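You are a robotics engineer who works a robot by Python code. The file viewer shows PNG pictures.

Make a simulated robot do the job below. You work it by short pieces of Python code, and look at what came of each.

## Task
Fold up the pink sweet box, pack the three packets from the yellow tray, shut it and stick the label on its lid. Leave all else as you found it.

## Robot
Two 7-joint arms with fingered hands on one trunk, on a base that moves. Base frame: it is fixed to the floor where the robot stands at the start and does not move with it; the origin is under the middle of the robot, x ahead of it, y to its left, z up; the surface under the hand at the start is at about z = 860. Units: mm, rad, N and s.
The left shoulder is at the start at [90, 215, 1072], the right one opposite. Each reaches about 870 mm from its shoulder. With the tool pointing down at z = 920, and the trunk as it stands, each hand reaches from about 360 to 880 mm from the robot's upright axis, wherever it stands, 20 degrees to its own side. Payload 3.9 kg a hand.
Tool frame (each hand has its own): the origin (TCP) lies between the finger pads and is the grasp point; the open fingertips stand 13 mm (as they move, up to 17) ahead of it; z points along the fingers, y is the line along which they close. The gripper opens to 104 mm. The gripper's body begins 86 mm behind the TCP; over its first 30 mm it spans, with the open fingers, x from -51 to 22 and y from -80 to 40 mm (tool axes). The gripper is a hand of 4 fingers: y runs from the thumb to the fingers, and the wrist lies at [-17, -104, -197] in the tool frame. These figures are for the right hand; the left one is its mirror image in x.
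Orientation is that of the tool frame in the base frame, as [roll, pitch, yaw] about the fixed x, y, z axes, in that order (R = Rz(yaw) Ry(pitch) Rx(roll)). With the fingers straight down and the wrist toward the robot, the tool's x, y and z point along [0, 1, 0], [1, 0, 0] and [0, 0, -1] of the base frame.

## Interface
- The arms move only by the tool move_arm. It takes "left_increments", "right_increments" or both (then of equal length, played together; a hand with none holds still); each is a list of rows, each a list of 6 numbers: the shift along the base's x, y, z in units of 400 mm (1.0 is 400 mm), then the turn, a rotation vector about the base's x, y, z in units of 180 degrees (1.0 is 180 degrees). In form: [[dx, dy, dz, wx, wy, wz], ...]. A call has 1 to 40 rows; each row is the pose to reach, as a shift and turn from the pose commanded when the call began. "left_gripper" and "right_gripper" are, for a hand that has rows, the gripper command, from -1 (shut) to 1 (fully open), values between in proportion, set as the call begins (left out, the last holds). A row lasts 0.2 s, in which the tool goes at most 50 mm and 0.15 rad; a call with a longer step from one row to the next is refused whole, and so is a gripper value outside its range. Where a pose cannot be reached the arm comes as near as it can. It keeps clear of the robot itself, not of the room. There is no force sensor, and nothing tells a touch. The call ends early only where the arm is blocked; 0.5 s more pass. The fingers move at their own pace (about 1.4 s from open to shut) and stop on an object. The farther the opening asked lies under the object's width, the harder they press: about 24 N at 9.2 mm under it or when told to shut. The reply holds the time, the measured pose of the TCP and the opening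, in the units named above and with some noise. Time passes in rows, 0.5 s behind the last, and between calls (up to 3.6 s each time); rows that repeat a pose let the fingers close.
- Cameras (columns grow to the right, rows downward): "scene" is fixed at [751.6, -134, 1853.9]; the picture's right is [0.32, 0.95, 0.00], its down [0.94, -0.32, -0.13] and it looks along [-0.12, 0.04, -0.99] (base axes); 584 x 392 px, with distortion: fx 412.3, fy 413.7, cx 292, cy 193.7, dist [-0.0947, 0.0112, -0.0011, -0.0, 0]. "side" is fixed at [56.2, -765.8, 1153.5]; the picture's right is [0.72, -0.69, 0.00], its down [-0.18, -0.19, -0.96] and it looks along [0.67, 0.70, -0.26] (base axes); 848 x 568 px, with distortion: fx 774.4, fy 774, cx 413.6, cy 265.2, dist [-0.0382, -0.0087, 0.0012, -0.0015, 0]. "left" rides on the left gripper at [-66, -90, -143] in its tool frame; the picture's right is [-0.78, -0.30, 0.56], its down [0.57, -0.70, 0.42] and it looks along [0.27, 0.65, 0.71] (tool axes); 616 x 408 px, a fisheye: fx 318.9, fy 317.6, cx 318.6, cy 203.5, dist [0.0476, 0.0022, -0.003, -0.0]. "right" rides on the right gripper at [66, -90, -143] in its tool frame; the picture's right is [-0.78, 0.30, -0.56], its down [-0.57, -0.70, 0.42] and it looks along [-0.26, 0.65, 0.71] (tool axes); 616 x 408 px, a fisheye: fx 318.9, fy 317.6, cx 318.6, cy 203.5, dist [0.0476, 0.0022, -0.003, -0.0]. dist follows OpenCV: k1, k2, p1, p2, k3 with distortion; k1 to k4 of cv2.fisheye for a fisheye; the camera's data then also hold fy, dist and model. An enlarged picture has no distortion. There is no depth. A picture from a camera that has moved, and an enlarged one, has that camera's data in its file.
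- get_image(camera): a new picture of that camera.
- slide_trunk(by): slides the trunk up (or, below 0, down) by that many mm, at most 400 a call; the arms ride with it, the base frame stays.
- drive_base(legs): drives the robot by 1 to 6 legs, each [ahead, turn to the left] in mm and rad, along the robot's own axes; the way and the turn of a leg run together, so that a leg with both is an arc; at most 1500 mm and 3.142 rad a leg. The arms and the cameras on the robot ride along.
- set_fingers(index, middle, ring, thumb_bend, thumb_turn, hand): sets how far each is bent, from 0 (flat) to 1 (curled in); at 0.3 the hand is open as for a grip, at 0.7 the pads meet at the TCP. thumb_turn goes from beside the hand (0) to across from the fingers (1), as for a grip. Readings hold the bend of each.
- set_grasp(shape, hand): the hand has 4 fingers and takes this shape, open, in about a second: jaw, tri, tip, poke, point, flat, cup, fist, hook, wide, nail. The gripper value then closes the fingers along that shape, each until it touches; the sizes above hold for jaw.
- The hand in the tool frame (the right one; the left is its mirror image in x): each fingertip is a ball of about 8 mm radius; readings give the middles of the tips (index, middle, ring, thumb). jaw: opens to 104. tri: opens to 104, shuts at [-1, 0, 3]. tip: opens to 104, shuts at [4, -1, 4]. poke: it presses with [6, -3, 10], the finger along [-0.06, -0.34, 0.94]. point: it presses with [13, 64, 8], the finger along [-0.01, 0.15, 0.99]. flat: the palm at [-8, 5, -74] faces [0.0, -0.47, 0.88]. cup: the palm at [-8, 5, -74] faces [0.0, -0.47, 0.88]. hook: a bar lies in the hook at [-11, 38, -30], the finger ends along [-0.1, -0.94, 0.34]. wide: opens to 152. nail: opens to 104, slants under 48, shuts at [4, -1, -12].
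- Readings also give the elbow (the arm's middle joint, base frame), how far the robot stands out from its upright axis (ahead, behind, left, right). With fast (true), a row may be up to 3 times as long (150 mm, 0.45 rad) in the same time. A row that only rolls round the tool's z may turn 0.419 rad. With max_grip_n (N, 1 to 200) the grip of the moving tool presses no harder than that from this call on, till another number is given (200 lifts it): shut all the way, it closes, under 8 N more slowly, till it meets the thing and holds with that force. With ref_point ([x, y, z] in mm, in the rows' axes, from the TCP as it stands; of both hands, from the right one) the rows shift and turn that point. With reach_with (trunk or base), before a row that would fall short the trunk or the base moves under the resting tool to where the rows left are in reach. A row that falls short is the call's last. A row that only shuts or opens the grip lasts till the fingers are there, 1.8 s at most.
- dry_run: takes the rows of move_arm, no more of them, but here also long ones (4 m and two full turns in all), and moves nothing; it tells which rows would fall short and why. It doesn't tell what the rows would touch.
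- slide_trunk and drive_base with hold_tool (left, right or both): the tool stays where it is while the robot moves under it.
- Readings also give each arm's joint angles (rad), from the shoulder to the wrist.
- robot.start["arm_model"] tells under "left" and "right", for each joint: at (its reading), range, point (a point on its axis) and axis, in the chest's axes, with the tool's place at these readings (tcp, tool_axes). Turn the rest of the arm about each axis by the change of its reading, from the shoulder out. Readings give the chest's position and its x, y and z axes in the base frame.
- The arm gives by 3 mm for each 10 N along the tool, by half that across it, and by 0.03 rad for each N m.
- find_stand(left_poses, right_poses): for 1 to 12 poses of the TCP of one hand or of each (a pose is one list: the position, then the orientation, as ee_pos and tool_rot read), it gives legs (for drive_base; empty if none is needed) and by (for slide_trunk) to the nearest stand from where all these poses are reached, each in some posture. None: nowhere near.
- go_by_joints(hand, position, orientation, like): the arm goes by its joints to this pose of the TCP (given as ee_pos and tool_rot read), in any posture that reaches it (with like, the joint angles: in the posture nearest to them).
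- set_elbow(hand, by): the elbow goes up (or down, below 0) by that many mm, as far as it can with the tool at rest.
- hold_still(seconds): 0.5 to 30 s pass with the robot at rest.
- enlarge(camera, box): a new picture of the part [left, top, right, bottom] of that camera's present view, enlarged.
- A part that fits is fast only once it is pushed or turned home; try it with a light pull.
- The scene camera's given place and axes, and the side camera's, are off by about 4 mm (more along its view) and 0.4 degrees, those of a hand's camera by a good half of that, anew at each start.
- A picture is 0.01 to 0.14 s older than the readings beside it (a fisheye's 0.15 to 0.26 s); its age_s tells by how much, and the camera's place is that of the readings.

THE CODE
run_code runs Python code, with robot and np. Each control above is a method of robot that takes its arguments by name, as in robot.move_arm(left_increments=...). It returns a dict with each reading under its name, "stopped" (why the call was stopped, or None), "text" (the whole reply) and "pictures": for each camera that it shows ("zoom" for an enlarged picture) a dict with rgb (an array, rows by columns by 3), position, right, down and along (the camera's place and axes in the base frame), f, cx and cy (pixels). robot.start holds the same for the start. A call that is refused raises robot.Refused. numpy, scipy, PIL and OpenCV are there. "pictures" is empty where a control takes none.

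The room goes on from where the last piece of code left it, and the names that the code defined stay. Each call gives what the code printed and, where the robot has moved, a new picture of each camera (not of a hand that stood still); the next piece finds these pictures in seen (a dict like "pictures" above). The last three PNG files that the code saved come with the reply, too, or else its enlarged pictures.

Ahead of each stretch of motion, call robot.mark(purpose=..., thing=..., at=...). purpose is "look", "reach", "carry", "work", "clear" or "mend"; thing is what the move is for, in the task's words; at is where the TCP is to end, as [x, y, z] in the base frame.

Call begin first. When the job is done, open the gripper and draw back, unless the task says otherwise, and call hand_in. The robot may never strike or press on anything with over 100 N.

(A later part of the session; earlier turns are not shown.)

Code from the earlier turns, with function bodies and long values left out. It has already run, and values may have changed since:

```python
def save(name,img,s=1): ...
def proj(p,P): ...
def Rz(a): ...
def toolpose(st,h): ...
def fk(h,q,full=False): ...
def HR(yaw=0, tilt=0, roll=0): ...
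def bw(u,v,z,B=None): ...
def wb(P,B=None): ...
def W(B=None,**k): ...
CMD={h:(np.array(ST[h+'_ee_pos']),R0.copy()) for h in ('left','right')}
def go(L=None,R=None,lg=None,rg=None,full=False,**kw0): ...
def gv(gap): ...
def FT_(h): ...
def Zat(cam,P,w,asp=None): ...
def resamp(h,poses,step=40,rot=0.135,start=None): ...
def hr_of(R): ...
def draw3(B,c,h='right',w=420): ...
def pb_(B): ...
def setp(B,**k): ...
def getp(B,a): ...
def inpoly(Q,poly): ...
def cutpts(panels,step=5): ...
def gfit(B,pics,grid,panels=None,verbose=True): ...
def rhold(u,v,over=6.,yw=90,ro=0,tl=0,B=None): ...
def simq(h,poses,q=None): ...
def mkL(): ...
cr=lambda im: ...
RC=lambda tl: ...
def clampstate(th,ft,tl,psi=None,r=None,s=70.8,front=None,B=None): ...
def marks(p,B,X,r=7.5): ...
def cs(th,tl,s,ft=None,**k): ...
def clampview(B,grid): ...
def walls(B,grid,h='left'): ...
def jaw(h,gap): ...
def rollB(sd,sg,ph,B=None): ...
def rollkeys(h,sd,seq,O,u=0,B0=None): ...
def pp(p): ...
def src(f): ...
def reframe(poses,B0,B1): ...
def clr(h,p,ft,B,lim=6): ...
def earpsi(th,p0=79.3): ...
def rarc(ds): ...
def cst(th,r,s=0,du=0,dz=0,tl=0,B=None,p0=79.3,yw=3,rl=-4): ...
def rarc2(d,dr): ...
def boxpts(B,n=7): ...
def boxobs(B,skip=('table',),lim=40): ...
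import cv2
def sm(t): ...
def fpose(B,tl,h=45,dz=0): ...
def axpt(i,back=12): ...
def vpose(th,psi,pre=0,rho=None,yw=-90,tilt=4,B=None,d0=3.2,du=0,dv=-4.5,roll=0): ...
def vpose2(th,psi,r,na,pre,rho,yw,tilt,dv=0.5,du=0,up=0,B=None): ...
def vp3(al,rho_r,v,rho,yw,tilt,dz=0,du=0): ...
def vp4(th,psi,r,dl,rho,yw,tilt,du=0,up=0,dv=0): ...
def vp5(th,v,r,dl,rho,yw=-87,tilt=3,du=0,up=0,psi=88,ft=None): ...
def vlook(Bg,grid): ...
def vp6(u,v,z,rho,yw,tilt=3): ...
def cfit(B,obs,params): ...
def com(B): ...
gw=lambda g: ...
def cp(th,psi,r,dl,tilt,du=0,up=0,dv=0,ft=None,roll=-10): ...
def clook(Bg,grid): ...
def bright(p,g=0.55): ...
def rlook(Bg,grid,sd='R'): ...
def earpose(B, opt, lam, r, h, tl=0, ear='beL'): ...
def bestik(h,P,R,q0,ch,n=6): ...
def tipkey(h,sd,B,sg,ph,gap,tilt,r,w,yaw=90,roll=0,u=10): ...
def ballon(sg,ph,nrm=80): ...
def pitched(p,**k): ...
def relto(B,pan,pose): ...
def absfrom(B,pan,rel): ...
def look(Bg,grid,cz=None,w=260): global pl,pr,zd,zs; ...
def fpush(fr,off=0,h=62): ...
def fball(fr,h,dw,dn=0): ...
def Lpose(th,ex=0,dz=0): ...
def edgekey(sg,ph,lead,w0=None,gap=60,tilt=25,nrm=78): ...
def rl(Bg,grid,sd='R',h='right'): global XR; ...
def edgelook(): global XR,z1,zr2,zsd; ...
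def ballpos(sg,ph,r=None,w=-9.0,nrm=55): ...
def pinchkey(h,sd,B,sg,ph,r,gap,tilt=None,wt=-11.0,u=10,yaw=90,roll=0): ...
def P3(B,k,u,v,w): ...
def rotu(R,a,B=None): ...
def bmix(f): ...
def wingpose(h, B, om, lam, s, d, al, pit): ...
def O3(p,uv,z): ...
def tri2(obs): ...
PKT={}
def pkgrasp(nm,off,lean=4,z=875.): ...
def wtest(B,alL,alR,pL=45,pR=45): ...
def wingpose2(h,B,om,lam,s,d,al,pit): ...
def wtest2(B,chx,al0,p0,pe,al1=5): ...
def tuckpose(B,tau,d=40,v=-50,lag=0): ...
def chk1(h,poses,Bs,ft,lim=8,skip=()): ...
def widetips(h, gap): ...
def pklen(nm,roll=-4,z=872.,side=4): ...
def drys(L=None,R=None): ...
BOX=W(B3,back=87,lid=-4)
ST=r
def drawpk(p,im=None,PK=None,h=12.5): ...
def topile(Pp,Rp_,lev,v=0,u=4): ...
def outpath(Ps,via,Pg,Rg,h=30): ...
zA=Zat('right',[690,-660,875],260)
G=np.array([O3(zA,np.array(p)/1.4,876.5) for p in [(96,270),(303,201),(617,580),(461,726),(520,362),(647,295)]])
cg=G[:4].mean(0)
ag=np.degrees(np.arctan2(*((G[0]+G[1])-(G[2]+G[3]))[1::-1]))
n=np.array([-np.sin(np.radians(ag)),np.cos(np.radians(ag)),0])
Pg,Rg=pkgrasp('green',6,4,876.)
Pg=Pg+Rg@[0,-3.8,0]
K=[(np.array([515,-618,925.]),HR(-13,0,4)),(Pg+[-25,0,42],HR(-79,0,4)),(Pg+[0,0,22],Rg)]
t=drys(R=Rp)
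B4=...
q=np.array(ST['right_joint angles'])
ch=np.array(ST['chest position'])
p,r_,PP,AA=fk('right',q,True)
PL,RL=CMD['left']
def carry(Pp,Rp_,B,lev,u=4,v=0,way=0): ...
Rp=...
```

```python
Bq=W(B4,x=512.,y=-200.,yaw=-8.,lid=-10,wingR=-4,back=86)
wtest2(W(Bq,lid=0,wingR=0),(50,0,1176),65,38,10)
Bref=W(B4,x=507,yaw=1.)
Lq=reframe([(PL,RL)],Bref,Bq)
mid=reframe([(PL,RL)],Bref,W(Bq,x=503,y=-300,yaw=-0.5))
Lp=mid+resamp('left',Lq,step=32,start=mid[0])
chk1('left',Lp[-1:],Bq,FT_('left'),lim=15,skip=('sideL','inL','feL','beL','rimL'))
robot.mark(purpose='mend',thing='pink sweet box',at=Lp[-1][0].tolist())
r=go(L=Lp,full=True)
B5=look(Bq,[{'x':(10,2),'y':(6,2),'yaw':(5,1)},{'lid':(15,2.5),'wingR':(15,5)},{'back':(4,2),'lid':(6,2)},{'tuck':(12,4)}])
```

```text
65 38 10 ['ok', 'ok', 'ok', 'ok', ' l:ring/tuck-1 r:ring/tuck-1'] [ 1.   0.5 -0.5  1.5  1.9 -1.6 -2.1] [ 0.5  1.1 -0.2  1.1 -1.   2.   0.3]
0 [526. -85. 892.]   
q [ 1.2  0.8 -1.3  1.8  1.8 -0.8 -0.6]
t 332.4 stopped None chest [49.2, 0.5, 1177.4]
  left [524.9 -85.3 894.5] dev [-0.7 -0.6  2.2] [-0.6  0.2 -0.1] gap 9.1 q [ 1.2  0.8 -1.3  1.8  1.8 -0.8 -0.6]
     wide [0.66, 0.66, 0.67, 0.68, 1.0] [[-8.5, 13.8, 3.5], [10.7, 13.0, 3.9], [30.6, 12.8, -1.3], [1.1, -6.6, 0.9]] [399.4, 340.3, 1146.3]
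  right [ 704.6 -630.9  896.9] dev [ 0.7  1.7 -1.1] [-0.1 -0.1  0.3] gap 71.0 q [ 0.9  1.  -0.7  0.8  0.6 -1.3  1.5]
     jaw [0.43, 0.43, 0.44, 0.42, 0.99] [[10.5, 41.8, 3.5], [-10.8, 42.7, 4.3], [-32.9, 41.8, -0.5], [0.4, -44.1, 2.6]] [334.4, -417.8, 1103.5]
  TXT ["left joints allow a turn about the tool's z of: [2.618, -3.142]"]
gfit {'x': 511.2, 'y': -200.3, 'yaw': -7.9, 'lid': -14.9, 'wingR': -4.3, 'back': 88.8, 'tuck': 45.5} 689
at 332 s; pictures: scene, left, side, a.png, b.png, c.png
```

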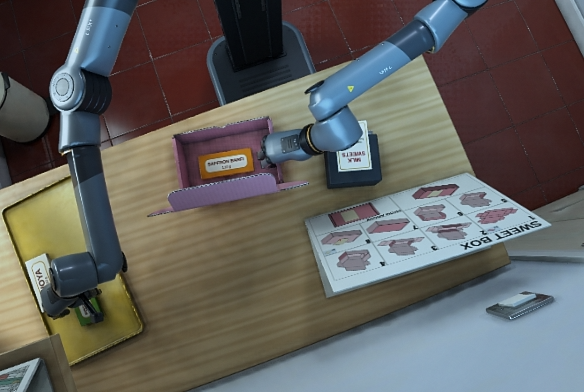

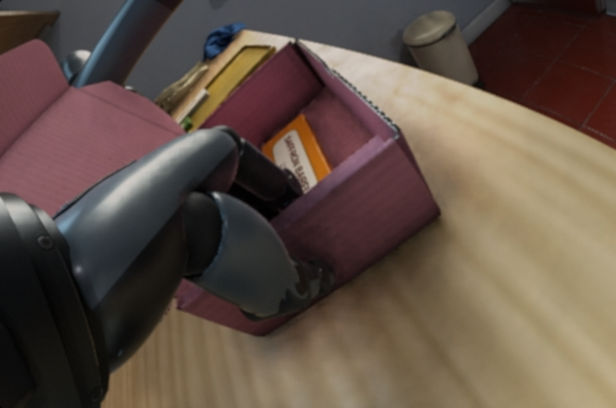

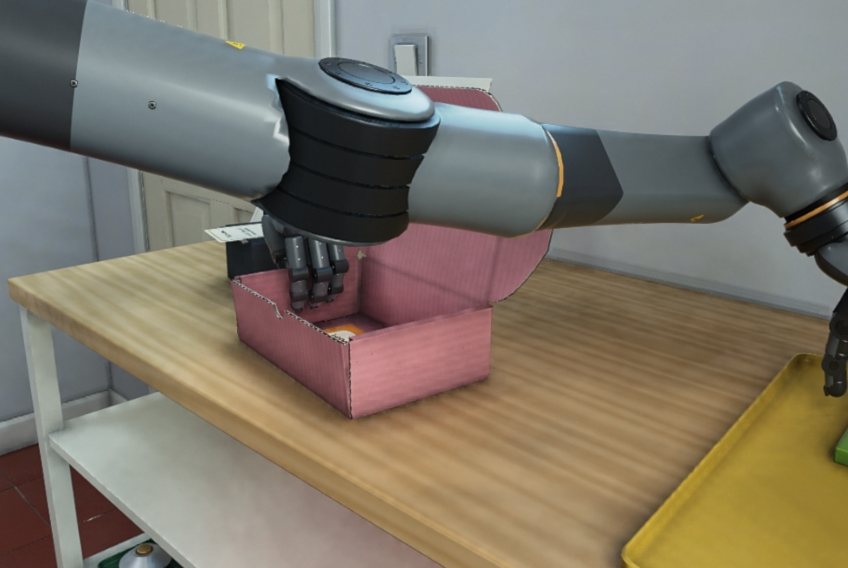

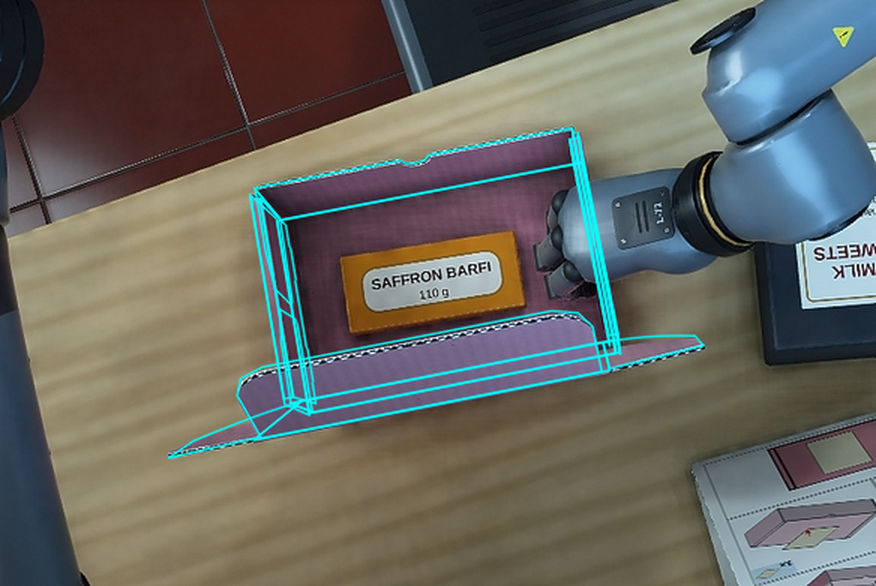

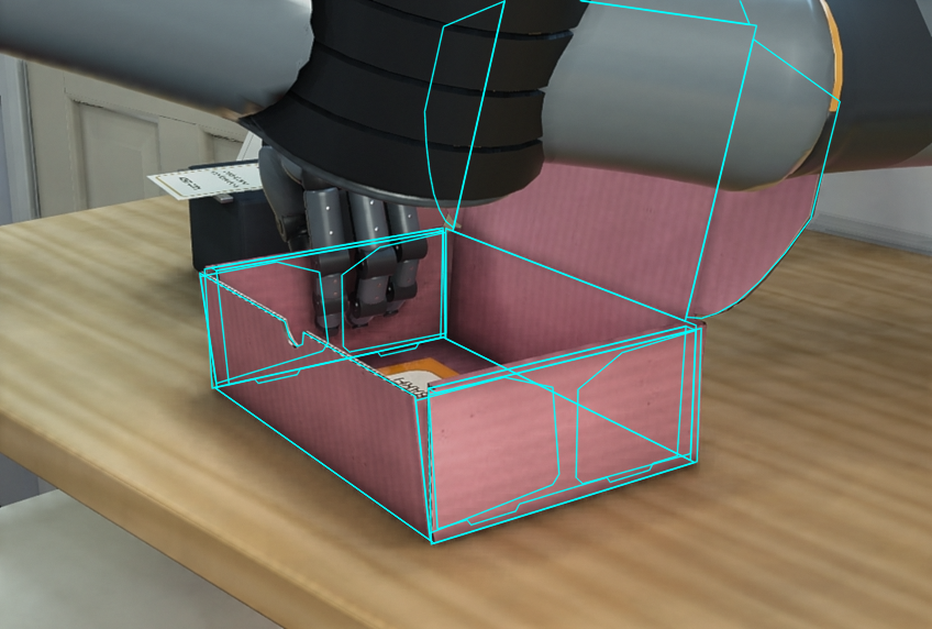

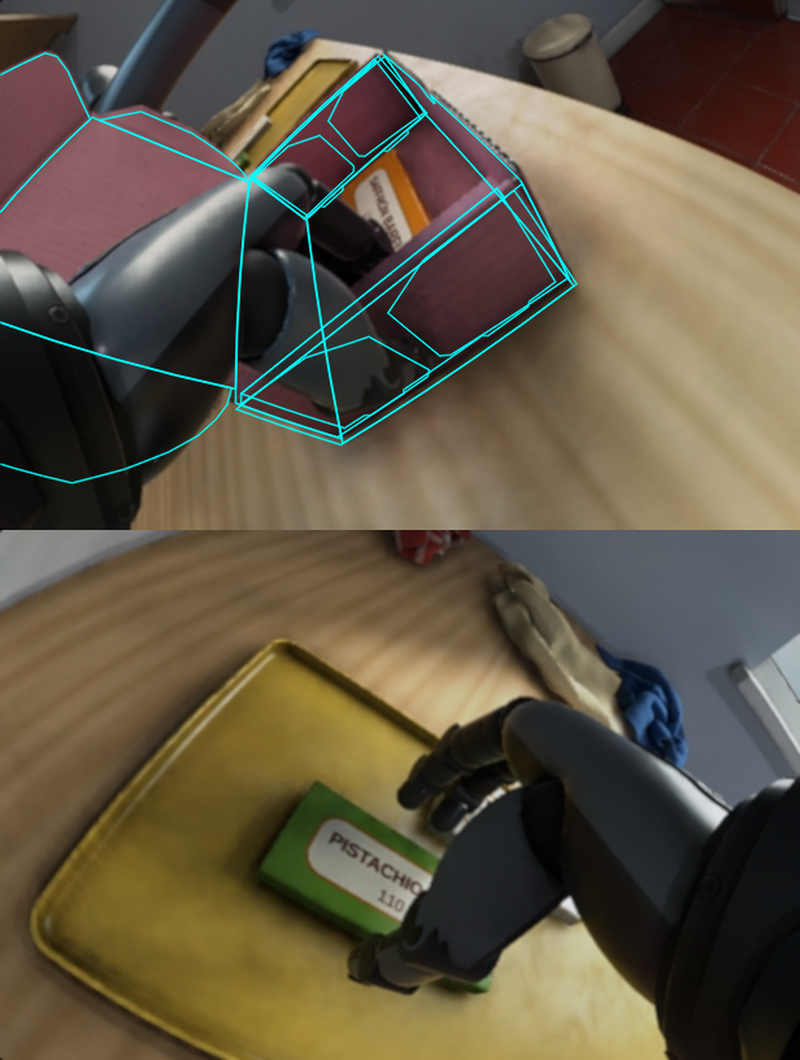

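```python
BOX=W(B5,back=86,lid=-12)
Pg2=Pg+[0,-1.5,1.0]
robot.mark(purpose='reach',thing='green packet',at=Pg2.tolist())
r=go(R=[(Pg2+[0,0,8],Rg),(Pg2,Rg)],full=True)
if abs(toolpose(r,'right')[0][2]-876)<2:
    r=go(R=[(Pg2,Rg)],rg=-1,full=True)
z=Zat('right',Pg,260); save('a.png',bright(z,0.7)['rgb'],1.2)
zs=Zat('scene',bw(0,0,875),130); save('b.png',zs['rgb'],1.3); print(zs['rgb'].shape)
```

```text
t 333.3 stopped None chest [49.2, 0.4, 1177.4]
  left [524.8 -85.4 894.5] dev [-0.8 -0.7  2.2] [-0.4  0.1 -0.1] gap 9.1 q [ 1.2  0.8 -1.3  1.8  1.8 -0.8 -0.6]
     wide [0.66, 0.66, 0.67, 0.68, 1.0] [[-8.7, 13.2, 3.7], [10.7, 13.0, 3.9], [30.6, 12.8, -1.3], [1.1, -6.6, 0.9]] [399.4, 340.3, 1146.3]
  right [ 703.2 -633.7  877.2] dev [-0.7  0.4  0.2] [-0.1 -0.1  0.3] gap 70.9 q [ 0.9  0.9 -0.7  0.8  0.6 -1.3  1.5]
     jaw [0.43, 0.44, 0.44, 0.42, 0.99] [[10.5, 41.8, 3.5], [-10.4, 41.8, 3.6], [-32.9, 41.8, -0.5], [0.4, -44.1, 2.6]] [337.2, -413.1, 1096.2]
  TXT ["right joints allow a turn about the tool's z of: [0.175, -1.396]"]
t 334.6 stopped None chest [49.0, 0.6, 1177.4]
  left [524.8 -85.4 894.5] dev [-0.8 -0.7  2.2] [-0.4  0.1 -0.1] gap 9.1 q [ 1.2  0.8 -1.3  1.8  1.8 -0.8 -0.6]
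     wide [0.66, 0.66, 0.67, 0.68, 1.0] [[-8.7, 13.2, 3.7], [10.7, 13.0, 3.9], [30.6, 12.8, -1.3], [1.1, -6.6, 0.9]] [399.4, 340.3, 1146.3]
  right [ 702.9 -633.7  877.3] dev [-1.   0.4  0.3] [-0.3  0.1  0.2] gap 53.6 q [ 0.9  0.9 -0.7  0.8  0.6 -1.3  1.5]
     jaw [0.49, 0.5, 0.5, 0.49, 1.0] [[10.3, 34.2, 3.6], [-10.7, 34.0, 4.1], [-32.5, 33.7, 0.2], [-0.4, -36.4, 3.1]] [335.3, -415.1, 1092.7]
  TXT ["right joints allow a turn about the tool's z of: [0.175, -1.396]"]
(391, 584, 3)
at 335 s; pictures: scene, right, side, a.png, b.png
```

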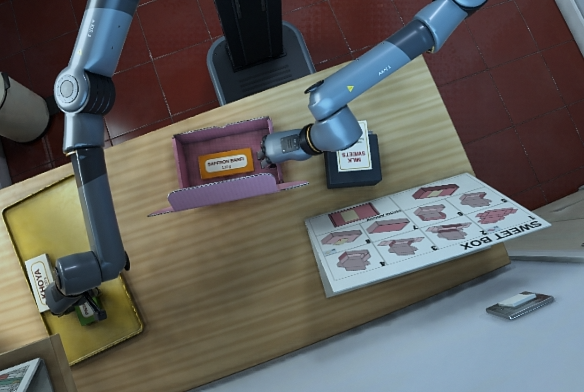

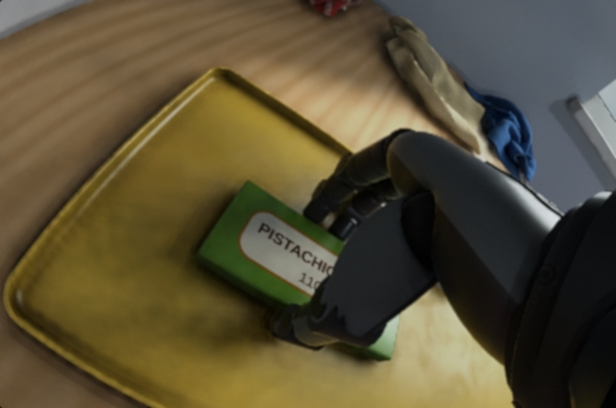

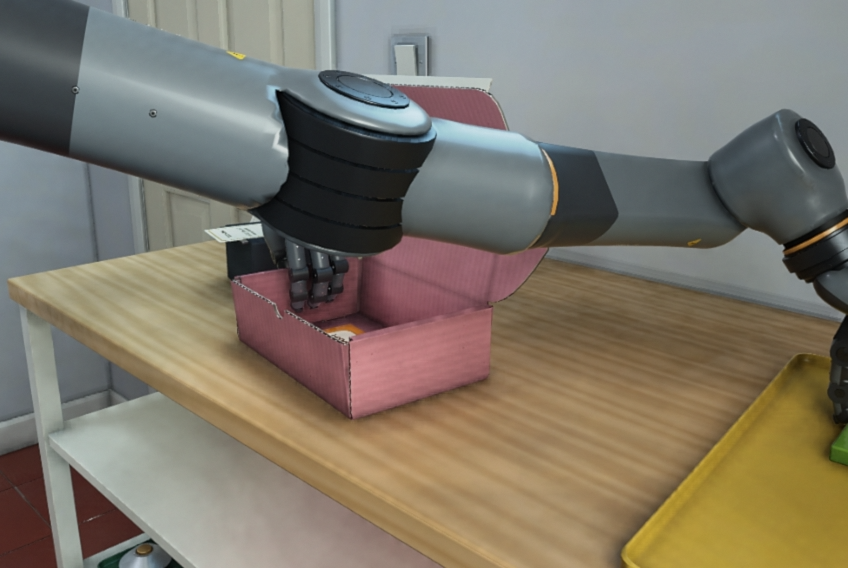

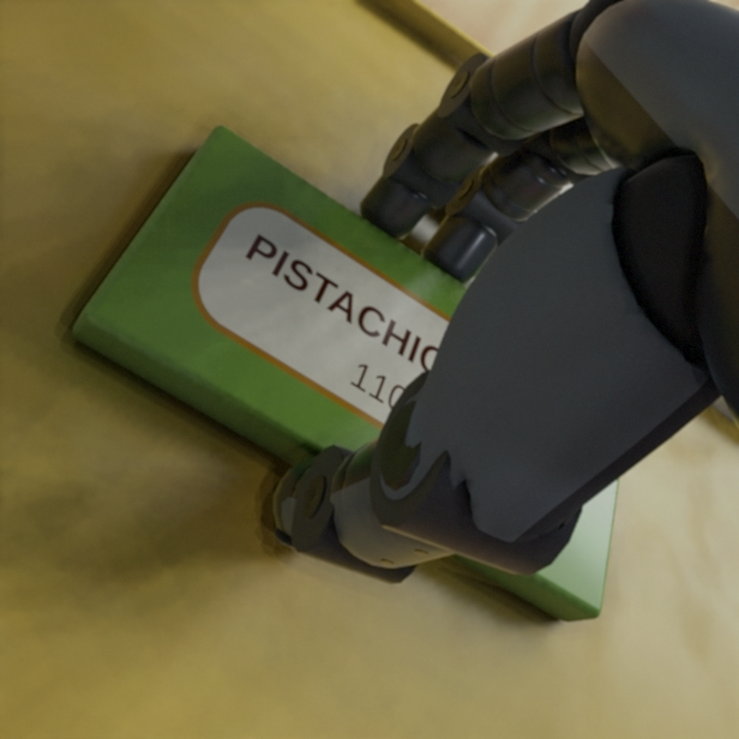

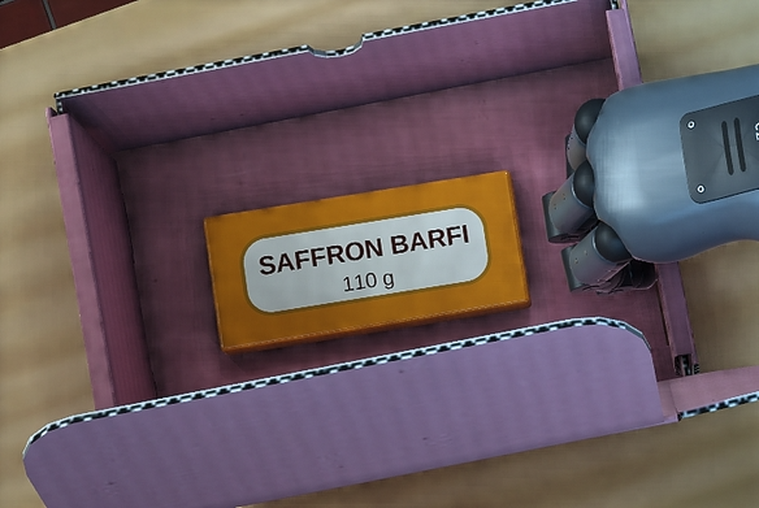

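```python
C=np.array([O3(zs,np.array(p)/1.3,876.) for p in [(206,218),(509,171),(529,303),(222,351)]]); co=C.mean(0); print(co, wb(co) if callable(wb) else None, np.degrees(np.arctan2(*((C[1]+C[2])-(C[0]+C[3]))[1::-1]))-90)
lo=(co-[BOX['x'],BOX['y'],0])@Rz(np.radians(BOX['yaw'])); print(lo)
uP,vP=lo[0]+1.3,lo[1]+6
Rp=carry(Pg2,Rg,BOX,1,u=uP,v=vP)
Rp[-1]=(Rp[-1][0]+[0,0,1.0],Rp[-1][1])
t=drys(R=Rp); print(len(Rp),t)
def chkR(Rp,B,ft,lim=12,skip=('orange','green','white','tray','table','base')): chk1('right',Rp,B,ft,lim=lim,skip=skip)
chkR(Rp,BOX,jaw('right',56))
```

```text
[ 508.6 -208.1  876. ] [ -1.5  -8.1 876. ] -10.007868202107858
[ -1.5  -8.1 876. ]
18 ['every row is in reach']
0 [ 704. -634.  890.]   
1 [ 685. -623.  921.]   
2 [ 660. -605.  928.]   
3 [ 634. -587.  934.]   
4 [ 608. -569.  941.]   
5 [ 583. -551.  948.]   
6 [ 559. -520.  953.]   
7 [ 535. -484.  956.]   
8 [ 512. -448.  960.]   
9 [ 488. -412.  963.]   
10 [ 473. -375.  966.]   
11 [ 480. -332.  967.] IK!7,0.01  
12 [ 487. -290.  967.] IK!11,0.02  
13 [ 495. -247.  968.] IK!11,0.02  
14 [ 506. -209.  953.]   
15 [ 511. -202.  911.]   
16 [ 511. -202.  896.]   
17 [ 511. -202.  890.]   
q [-1.1  2.4  0.6  2.4  0.5 -0.8  2.1]
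at 335 s; pictures: scene, side
```

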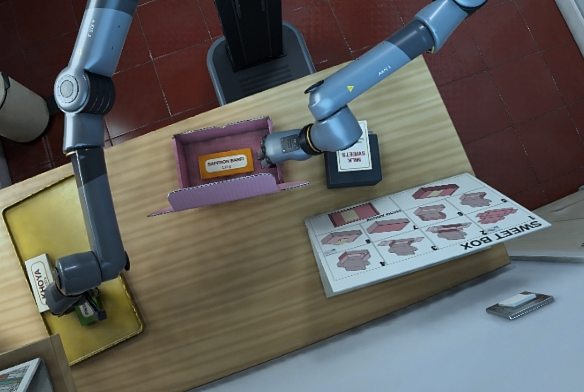

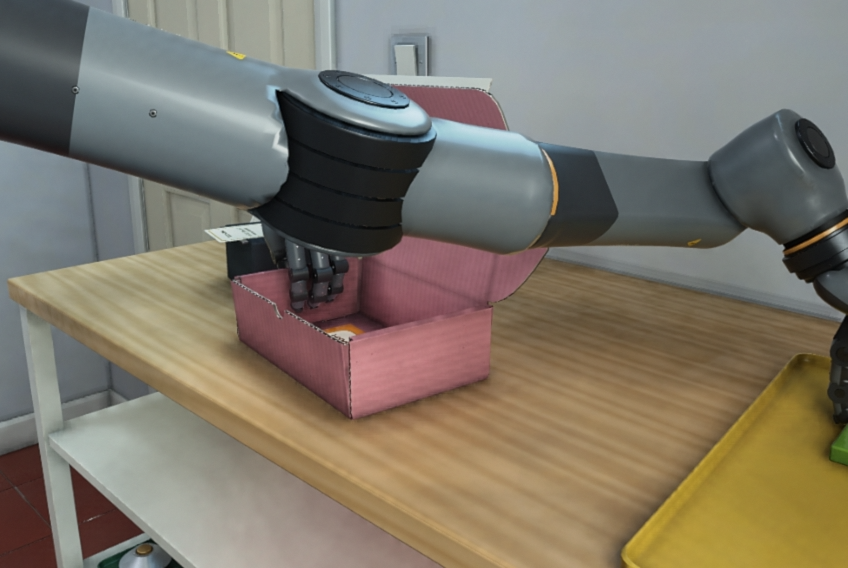

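```python
robot.mark(purpose='carry',thing='green packet',at=Rp[-1][0].tolist())
r=go(R=Rp,full=True)
z=Zat('right',Rp[-1][0],330); save('a.png',bright(z,0.7)['rgb'],1.2)
zw=Zat('scene',[640,-715,876],100); save('b.png',zw['rgb'],1.6)
```

```text
t 339.6 stopped None chest [48.6, 0.0, 1173.9]
  left [524.9 -85.5 894.5] dev [-0.7 -0.8  2.2] [-0.3  0.1 -0.1] gap 9.7 q [ 1.3  0.8 -1.3  1.8  1.8 -0.8 -0.6]
     wide [0.66, 0.67, 0.67, 0.68, 1.0] [[-8.7, 13.2, 3.7], [10.7, 13.0, 3.9], [30.6, 12.8, -1.3], [-0.7, -6.6, 1.2]] [403.2, 336.8, 1149.0]
  right [ 509.4 -202.1  891. ] dev [-1.3  0.2  0.8] [-0.1  0.2  0. ] gap 51.1 q [-0.1  0.2 -0.3  2.4 -0.1 -1.6  0.5]
     jaw [0.5, 0.5, 0.51, 0.5, 1.0] [[10.1, 32.8, 4.2], [-10.9, 33.3, 3.8], [-32.1, 33.0, -0.3], [-0.4, -36.4, 3.1]] [121.0, -271.0, 887.8]
  TXT ["right joints allow a turn about the tool's z of: [1.047, -4.363]"]
at 340 s; pictures: scene, right, side, a.png, b.png
```

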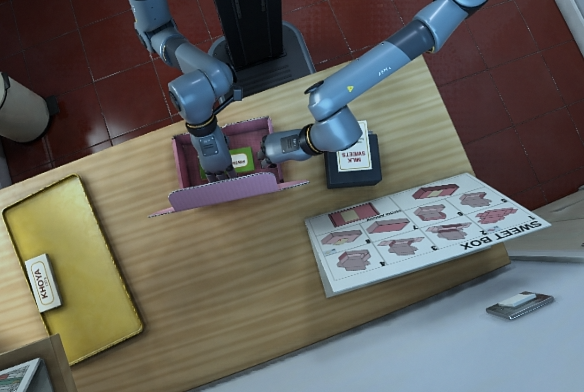

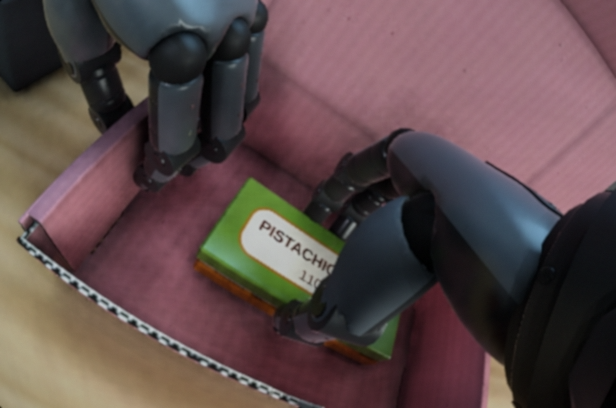

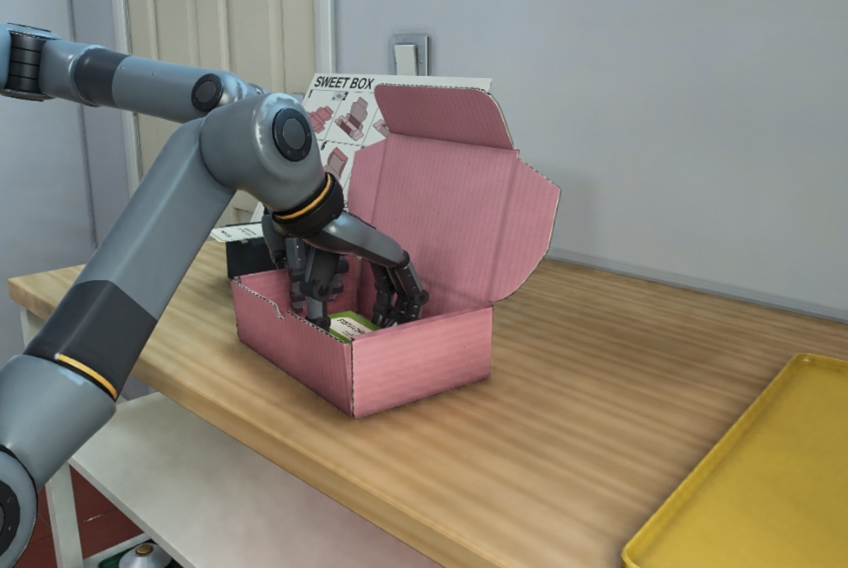

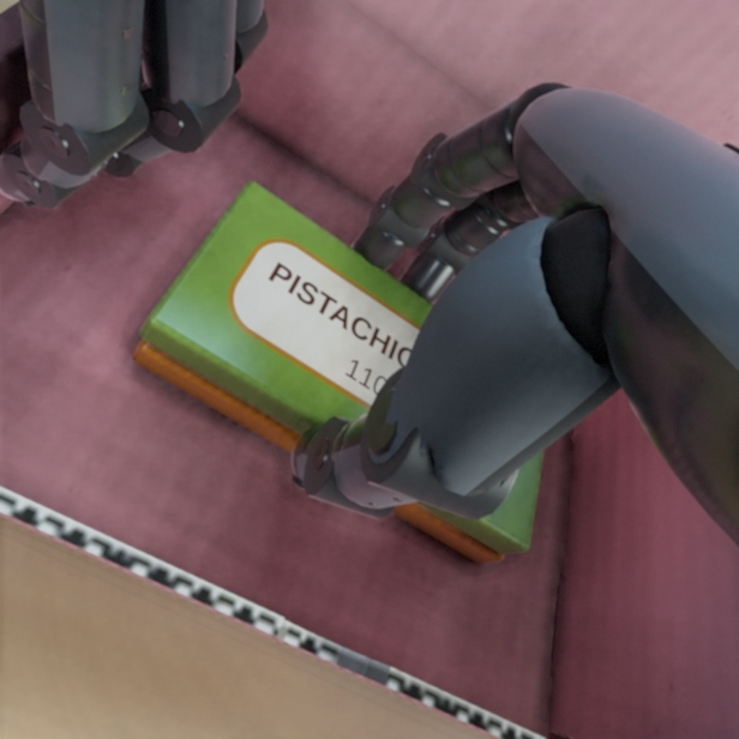

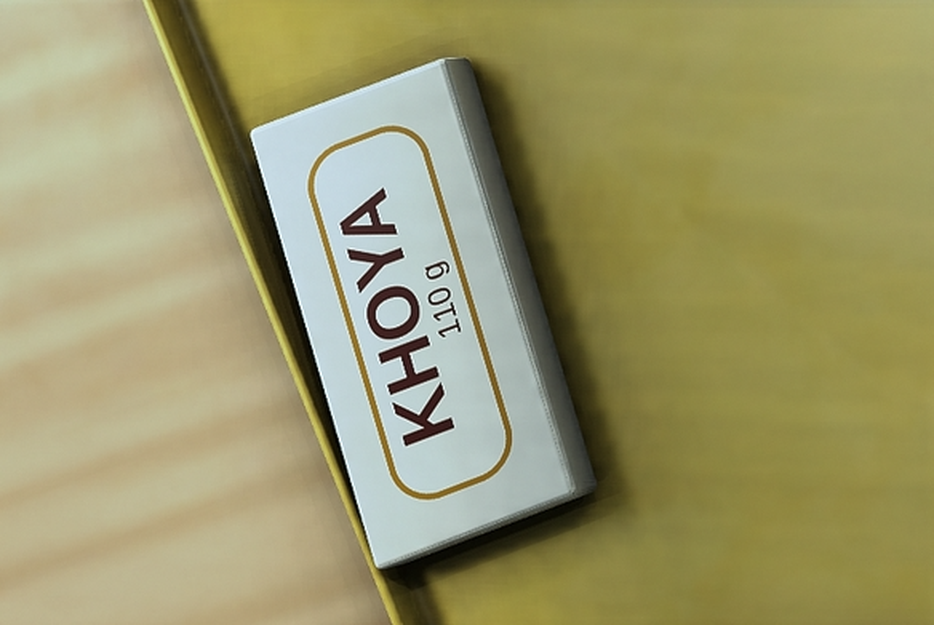

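```python
Cw=np.array([O3(zw,np.array(p)/1.6,876.) for p in [(251,132),(445,59),(573,490),(377,568)]]); cw=Cw.mean(0); aw=np.degrees(np.arctan2(*((Cw[2]+Cw[3])-(Cw[0]+Cw[1]))[1::-1])); print(Cw.round(1),cw,aw)
cw=cw+[0.3,-1.3,0]; PKT['white']=(cw,aw)
nw=np.array([-np.sin(np.radians(aw)),np.cos(np.radians(aw)),0])
Pw,Rw=pkgrasp('white',8,4,876.5)
FY=44.3   # finger y at gap 74
Ptop=Pw+nw*(-16+FY)
Ps,Rb=CMD['right']
robot.mark(purpose='clear',thing='green packet',at=bw(-8,-25,962).tolist())
go(R=[(Ps,Rb)]*3+[(Ps+[0,0,14],Rb),(Ps+[-4,-3,48],Rb),(bw(-8,-25,962),Rb)],rg=gv(74))
K=[(bw(-12,-170,966),HR(-18,0,4)),(np.array([560,-560,940.]),HR(-52,0,4)),(Ptop+[-12,16,42],HR(aw-84,0,4)),(Ptop+[0,0,22],Rw)]
Rp=resamp('right',K,step=46); t=drys(R=Rp); print(len(Rp),t,drys(R=Rp+[(Ptop,Rw)]))
chkR(Rp,BOX,jaw('right',74))
if 'every' in t[0]:
    robot.mark(purpose='reach',thing='white packet',at=(Ptop+[0,0,10]).tolist())
    r=go(R=Rp,full=True)
    z=Zat('right',cw,240); im=drawpk(bright(z,.7),PK={'white':PKT['white']}); save('a.png',im,1.3)
```

```text
[[ 575.3 -751.4  876. ]
 [ 573.4 -694.7  876. ]
 [ 700.8 -691.   876. ]
 [ 703.4 -747.8  876. ]] [ 638.2 -721.2  876. ] 1.6512810651013485
t 342.1 stopped None chest [48.5, 0.0, 1173.9]
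  left [524.8 -85.6 894.5] dev [-0.8 -0.9  2.2] [-0.4  0.1 -0.1] gap 10.0 q [ 1.3  0.8 -1.3  1.8  1.8 -0.8 -0.6]
  right [ 499.7 -223.6  961.9] dev [-0.2  0.3 -0.1] [0.  0.2 0.1] gap 74.6 q [ 0.1  0.2 -0.2  2.5  0.  -1.9  0.4]
  TXT ["right joints allow a turn about the tool's z of: [0.524, -4.363]"]
13 ['every row is in reach'] ['every row is in reach']
0 [ 493. -267.  963.]   
1 [ 485. -311.  964.]   
2 [ 478. -354.  966.]   
3 [ 488. -396.  962.]   
4 [ 506. -436.  957.]   
5 [ 523. -476.  951.]   
6 [ 541. -516.  946.]   
7 [ 558. -556.  941.]   
8 [ 576. -586.  935.]   
9 [ 594. -615.  930.]   
10 [ 612. -644.  925.]   
11 [ 630. -672.  920.]   
12 [ 646. -694.  898.]   
q [ 0.8  0.7  0.3  0.7 -0.3 -1.3  1.1]
t 345.3 stopped None chest [49.5, -1.0, 1173.3]
  left [525.1 -85.5 894.4] dev [-0.5 -0.8  2.1] [-0.3  0.1 -0.1] gap 9.9 q [ 1.3  0.8 -1.3  1.8  1.8 -0.8 -0.6]
     wide [0.67, 0.67, 0.68, 0.68, 1.0] [[-8.7, 13.2, 3.7], [10.7, 13.0, 3.9], [31.6, 12.2, -1.1], [-0.4, -7.7, 1.2]] [403.2, 336.8, 1149.0]
  right [ 645.3 -698.   896.9] dev [-0.4 -4.  -1.6] [0.1 0.1 0.2] gap 74.6 q [ 0.8  0.7  0.3  0.7 -0.2 -1.3  1.1]
     jaw [0.42, 0.42, 0.42, 0.41, 0.99] [[11.8, 44.8, 4.3], [-11.6, 44.6, 4.4], [-33.1, 44.3, -0.5], [0.3, -45.9, 3.1]] [339.2, -383.2, 1051.4]
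  TXT ["right joints allow a turn about the tool's z of: [0.175, -1.571]"]
at 345 s; pictures: scene, right, side, a.png
```

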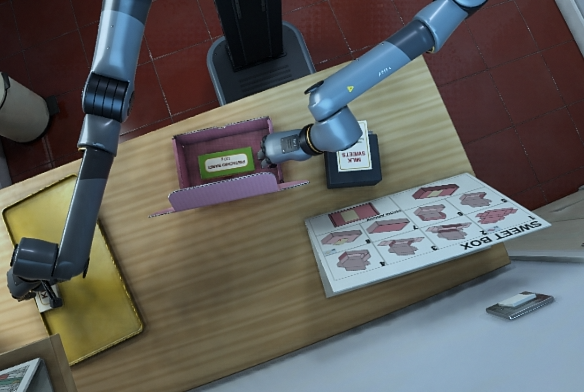

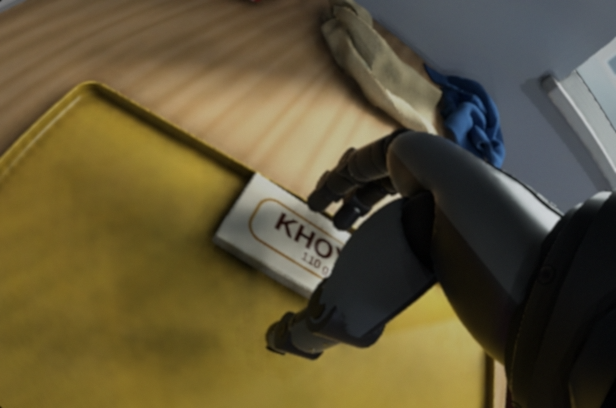

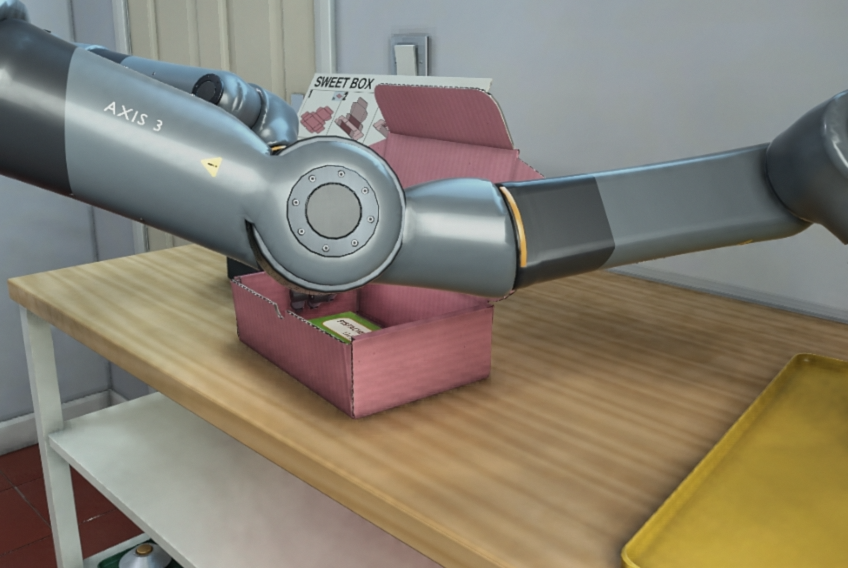

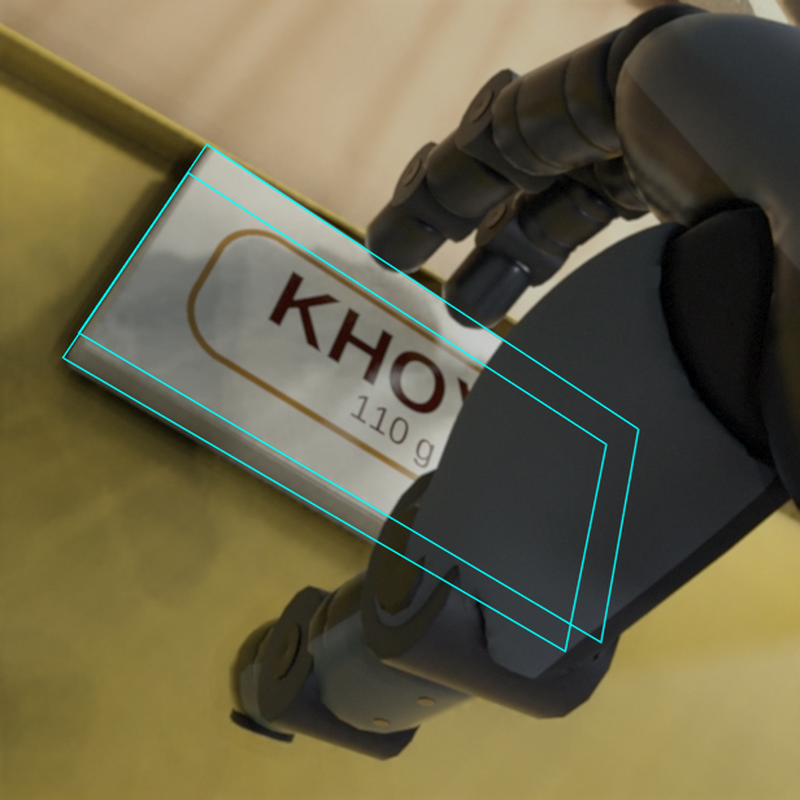

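```python
Pp=Ptop.copy(); Pp[2]=886.6; Pp=Pp+nw*1.5
robot.mark(purpose='work',thing='white packet',at=(Pp+nw*22).tolist())
r=go(R=[(Pp+[0,0,4],Rw),(Pp,Rw),(Pp+nw*5,Rw),(Pp+nw*14,Rw),(Pp+nw*23,Rw)],full=True)
z=Zat('right',cw+nw*10,240); im=drawpk(bright(z,.7),PK={'white':PKT['white'],'w2':(cw+nw*22,aw)}); save('a.png',im,1.3)
```

```text
t 346.7 stopped None chest [48.8, 0.7, 1174.0]
  left [524.5 -85.2 894.5] dev [-1.1 -0.5  2.2] [-0.4  0.1 -0.1] gap 9.9 q [ 1.3  0.8 -1.3  1.8  1.8 -0.8 -0.6]
     wide [0.66, 0.67, 0.68, 0.68, 1.0] [[-8.7, 13.2, 3.7], [10.7, 13.0, 3.9], [31.6, 12.2, -1.1], [-0.4, -7.7, 1.2]] [403.2, 336.8, 1149.0]
  right [ 644.3 -671.3  889.9] dev [-0.7 -1.8  3.3] [-0.7 -0.   0.2] gap 75.5 q [ 0.7  0.6  0.3  0.8 -0.3 -1.4  1.1]
     jaw [0.42, 0.4, 0.42, 0.41, 0.99] [[11.8, 44.8, 4.3], [-11.6, 45.7, 4.3], [-33.1, 44.3, -0.5], [0.3, -45.9, 3.1]] [332.9, -372.8, 1023.6]
  TXT ["right joints allow a turn about the tool's z of: [0.349, -1.745]"]
at 347 s; pictures: scene, right, side, a.png
```

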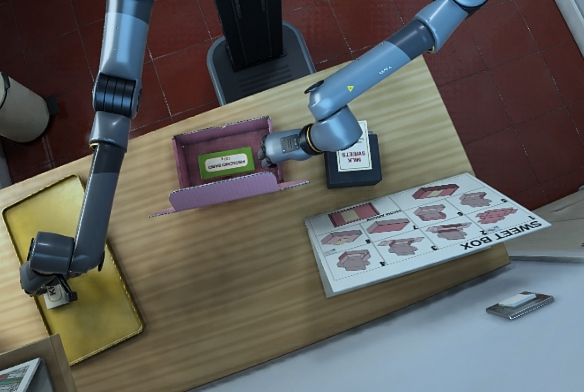

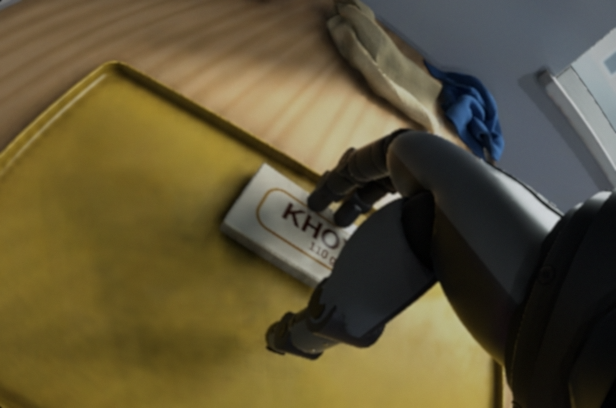

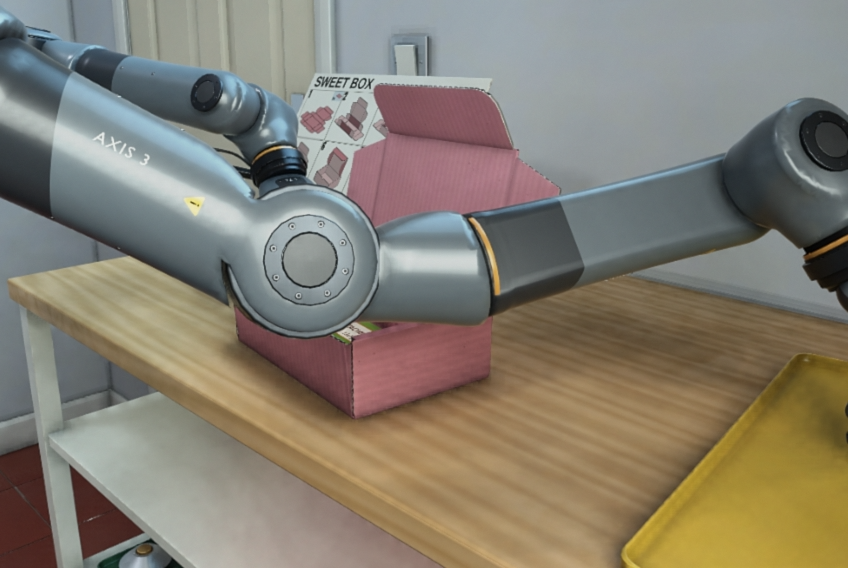

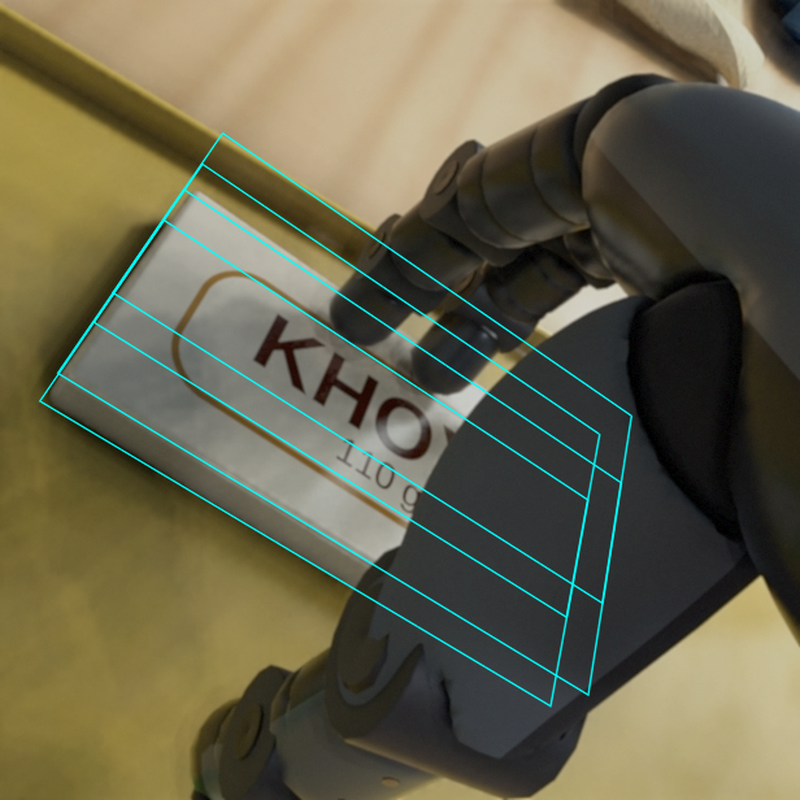

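```python
Pw2=Pw+nw*28.0; Pw2[2]=876.3
up=Pw2.copy(); up[2]=895
robot.mark(purpose='reach',thing='white packet',at=Pw2.tolist())
r=go(R=[(Pp+nw*22+[0,0,8],Rw),(up+nw*6,Rw),(up+[0,0,-3],Rw),(Pw2+[0,0,6],Rw),(Pw2,Rw)],full=True)
if abs(toolpose(r,'right')[0][2]-876.5)<2.2:
    r=go(R=[(Pw2,Rw)],rg=-1,full=True)
z=Zat('right',Pw2,260); save('a.png',bright(z,0.7)['rgb'],1.2)
zs=Zat('scene',bw(0,0,875),130); save('b.png',zs['rgb'],1.3)
```

```text
t 348.1 stopped None chest [49.1, 0.5, 1174.0]
  left [524.7 -85.3 894.5] dev [-0.9 -0.6  2.2] [-0.4  0.1 -0.1] gap 9.8 q [ 1.3  0.8 -1.3  1.8  1.8 -0.8 -0.6]
     wide [0.66, 0.67, 0.68, 0.68, 1.0] [[-8.7, 13.2, 3.7], [10.7, 13.0, 3.9], [31.6, 12.2, -1.1], [-0.4, -7.7, 1.2]] [403.2, 336.8, 1149.0]
  right [ 644.1 -694.5  876.8] dev [-1.6 -0.2  0.5] [-0.  -0.   0.1] gap 74.6 q [ 0.8  0.7  0.3  0.7 -0.2 -1.3  1.1]
     jaw [0.42, 0.42, 0.42, 0.41, 0.99] [[11.8, 44.8, 4.3], [-11.6, 44.4, 4.1], [-33.1, 44.3, -0.5], [0.3, -45.9, 3.1]] [336.4, -380.3, 1045.0]
  TXT ["right joints allow a turn about the tool's z of: [0.175, -1.571]"]
t 349.4 stopped None chest [49.1, 0.4, 1174.0]
  left [524.7 -85.3 894.5] dev [-0.9 -0.6  2.2] [-0.4  0.1 -0.1] gap 9.8 q [ 1.3  0.8 -1.3  1.8  1.8 -0.8 -0.6]
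     wide [0.66, 0.67, 0.68, 0.68, 1.0] [[-8.7, 13.2, 3.7], [10.7, 13.0, 3.9], [31.6, 12.2, -1.1], [-0.4, -7.7, 1.2]] [403.2, 336.8, 1149.0]
  right [ 644.  -695.   877.8] dev [-1.7 -0.7  1.5] [-0.3  0.1  0.2] gap 56.7 q [ 0.8  0.7  0.3  0.7 -0.2 -1.3  1.1]
     jaw [0.5, 0.51, 0.51, 0.46, 0.99] [[10.1, 32.7, 3.8], [-11.1, 33.0, 4.3], [-31.4, 33.2, 0.1], [0.6, -39.5, 2.9]] [337.6, -382.4, 1045.2]
  TXT ["right joints allow a turn about the tool's z of: [0.175, -1.571]"]
at 349 s; pictures: scene, right, side, a.png, b.png
```

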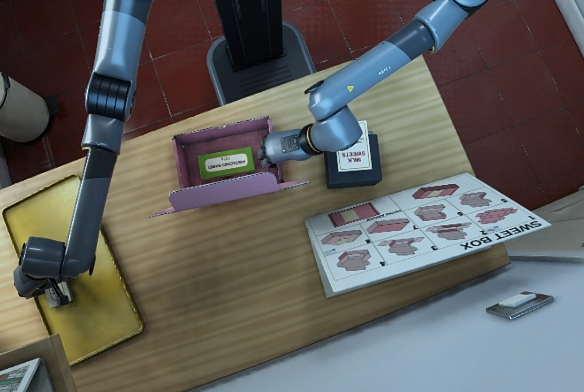

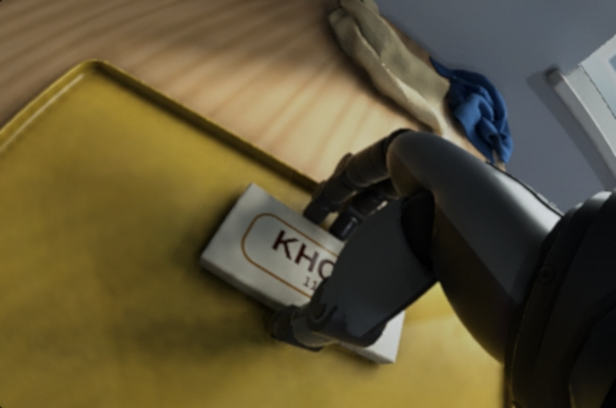

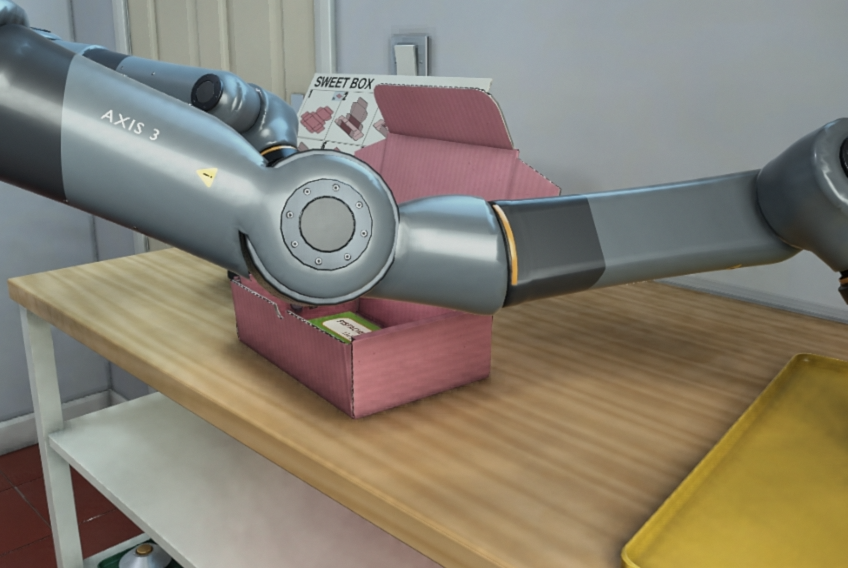

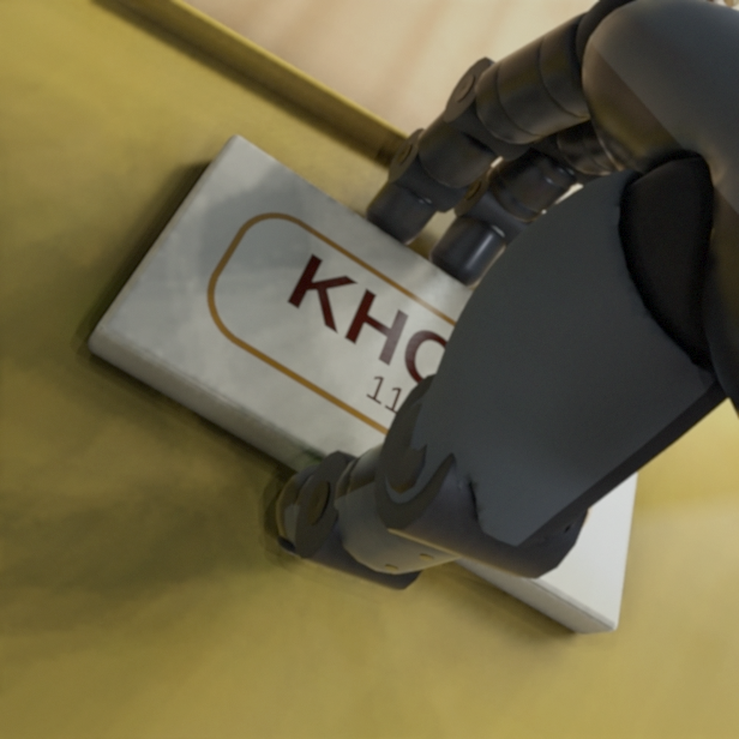

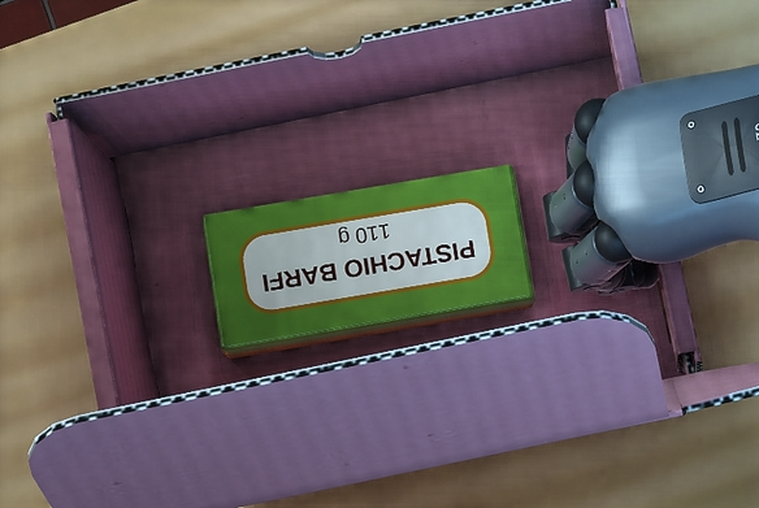

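```python
Rp=carry(Pw2,Rw,BOX,2,u=uP+2,v=vP+4)
Rp[-2]=(Rp[-2][0]+[0,0,1.6],Rp[-2][1]); Rp[-1]=(Rp[-1][0]+[0,0,1.6],Rp[-1][1])
t=drys(R=Rp); print(len(Rp),t,Rp[-1][0])
if 'every' in t[0]:
    robot.mark(purpose='carry',thing='white packet',at=Rp[-1][0].tolist())
    r=go(R=Rp,full=True)
    z=Zat('right',Rp[-1][0],330); save('a.png',bright(z,0.7)['rgb'],1.2)
```

```text
18 ['every row is in reach'] [ 513.2 -198.6  903.7]
t 353.4 stopped None chest [49.3, 0.2, 1174.0]
  left [524.8 -85.5 894.5] dev [-0.8 -0.8  2.2] [-0.3  0.1 -0.1] gap 9.8 q [ 1.3  0.8 -1.3  1.8  1.8 -0.8 -0.6]
     wide [0.67, 0.67, 0.68, 0.68, 1.0] [[-8.7, 13.2, 3.7], [10.7, 13.0, 3.9], [31.6, 12.2, -1.1], [-0.4, -7.7, 1.2]] [403.2, 336.8, 1149.0]
  right [ 511.2 -198.5  903. ] dev [-2.   0.1 -0.7] [-0.1 -0.2 -0.2] gap 50.1 q [-0.   0.2 -0.3  2.4 -0.1 -1.7  0.5]
     jaw [0.52, 0.52, 0.52, 0.49, 1.0] [[10.1, 31.8, 3.5], [-10.6, 30.7, 3.8], [-32.2, 31.2, 0.3], [0.1, -38.0, 3.0]] [135.1, -278.8, 889.7]
  TXT ["right joints allow a turn about the tool's z of: [0.873, -4.363]"]
at 353 s; pictures: scene, right, side, a.png
```

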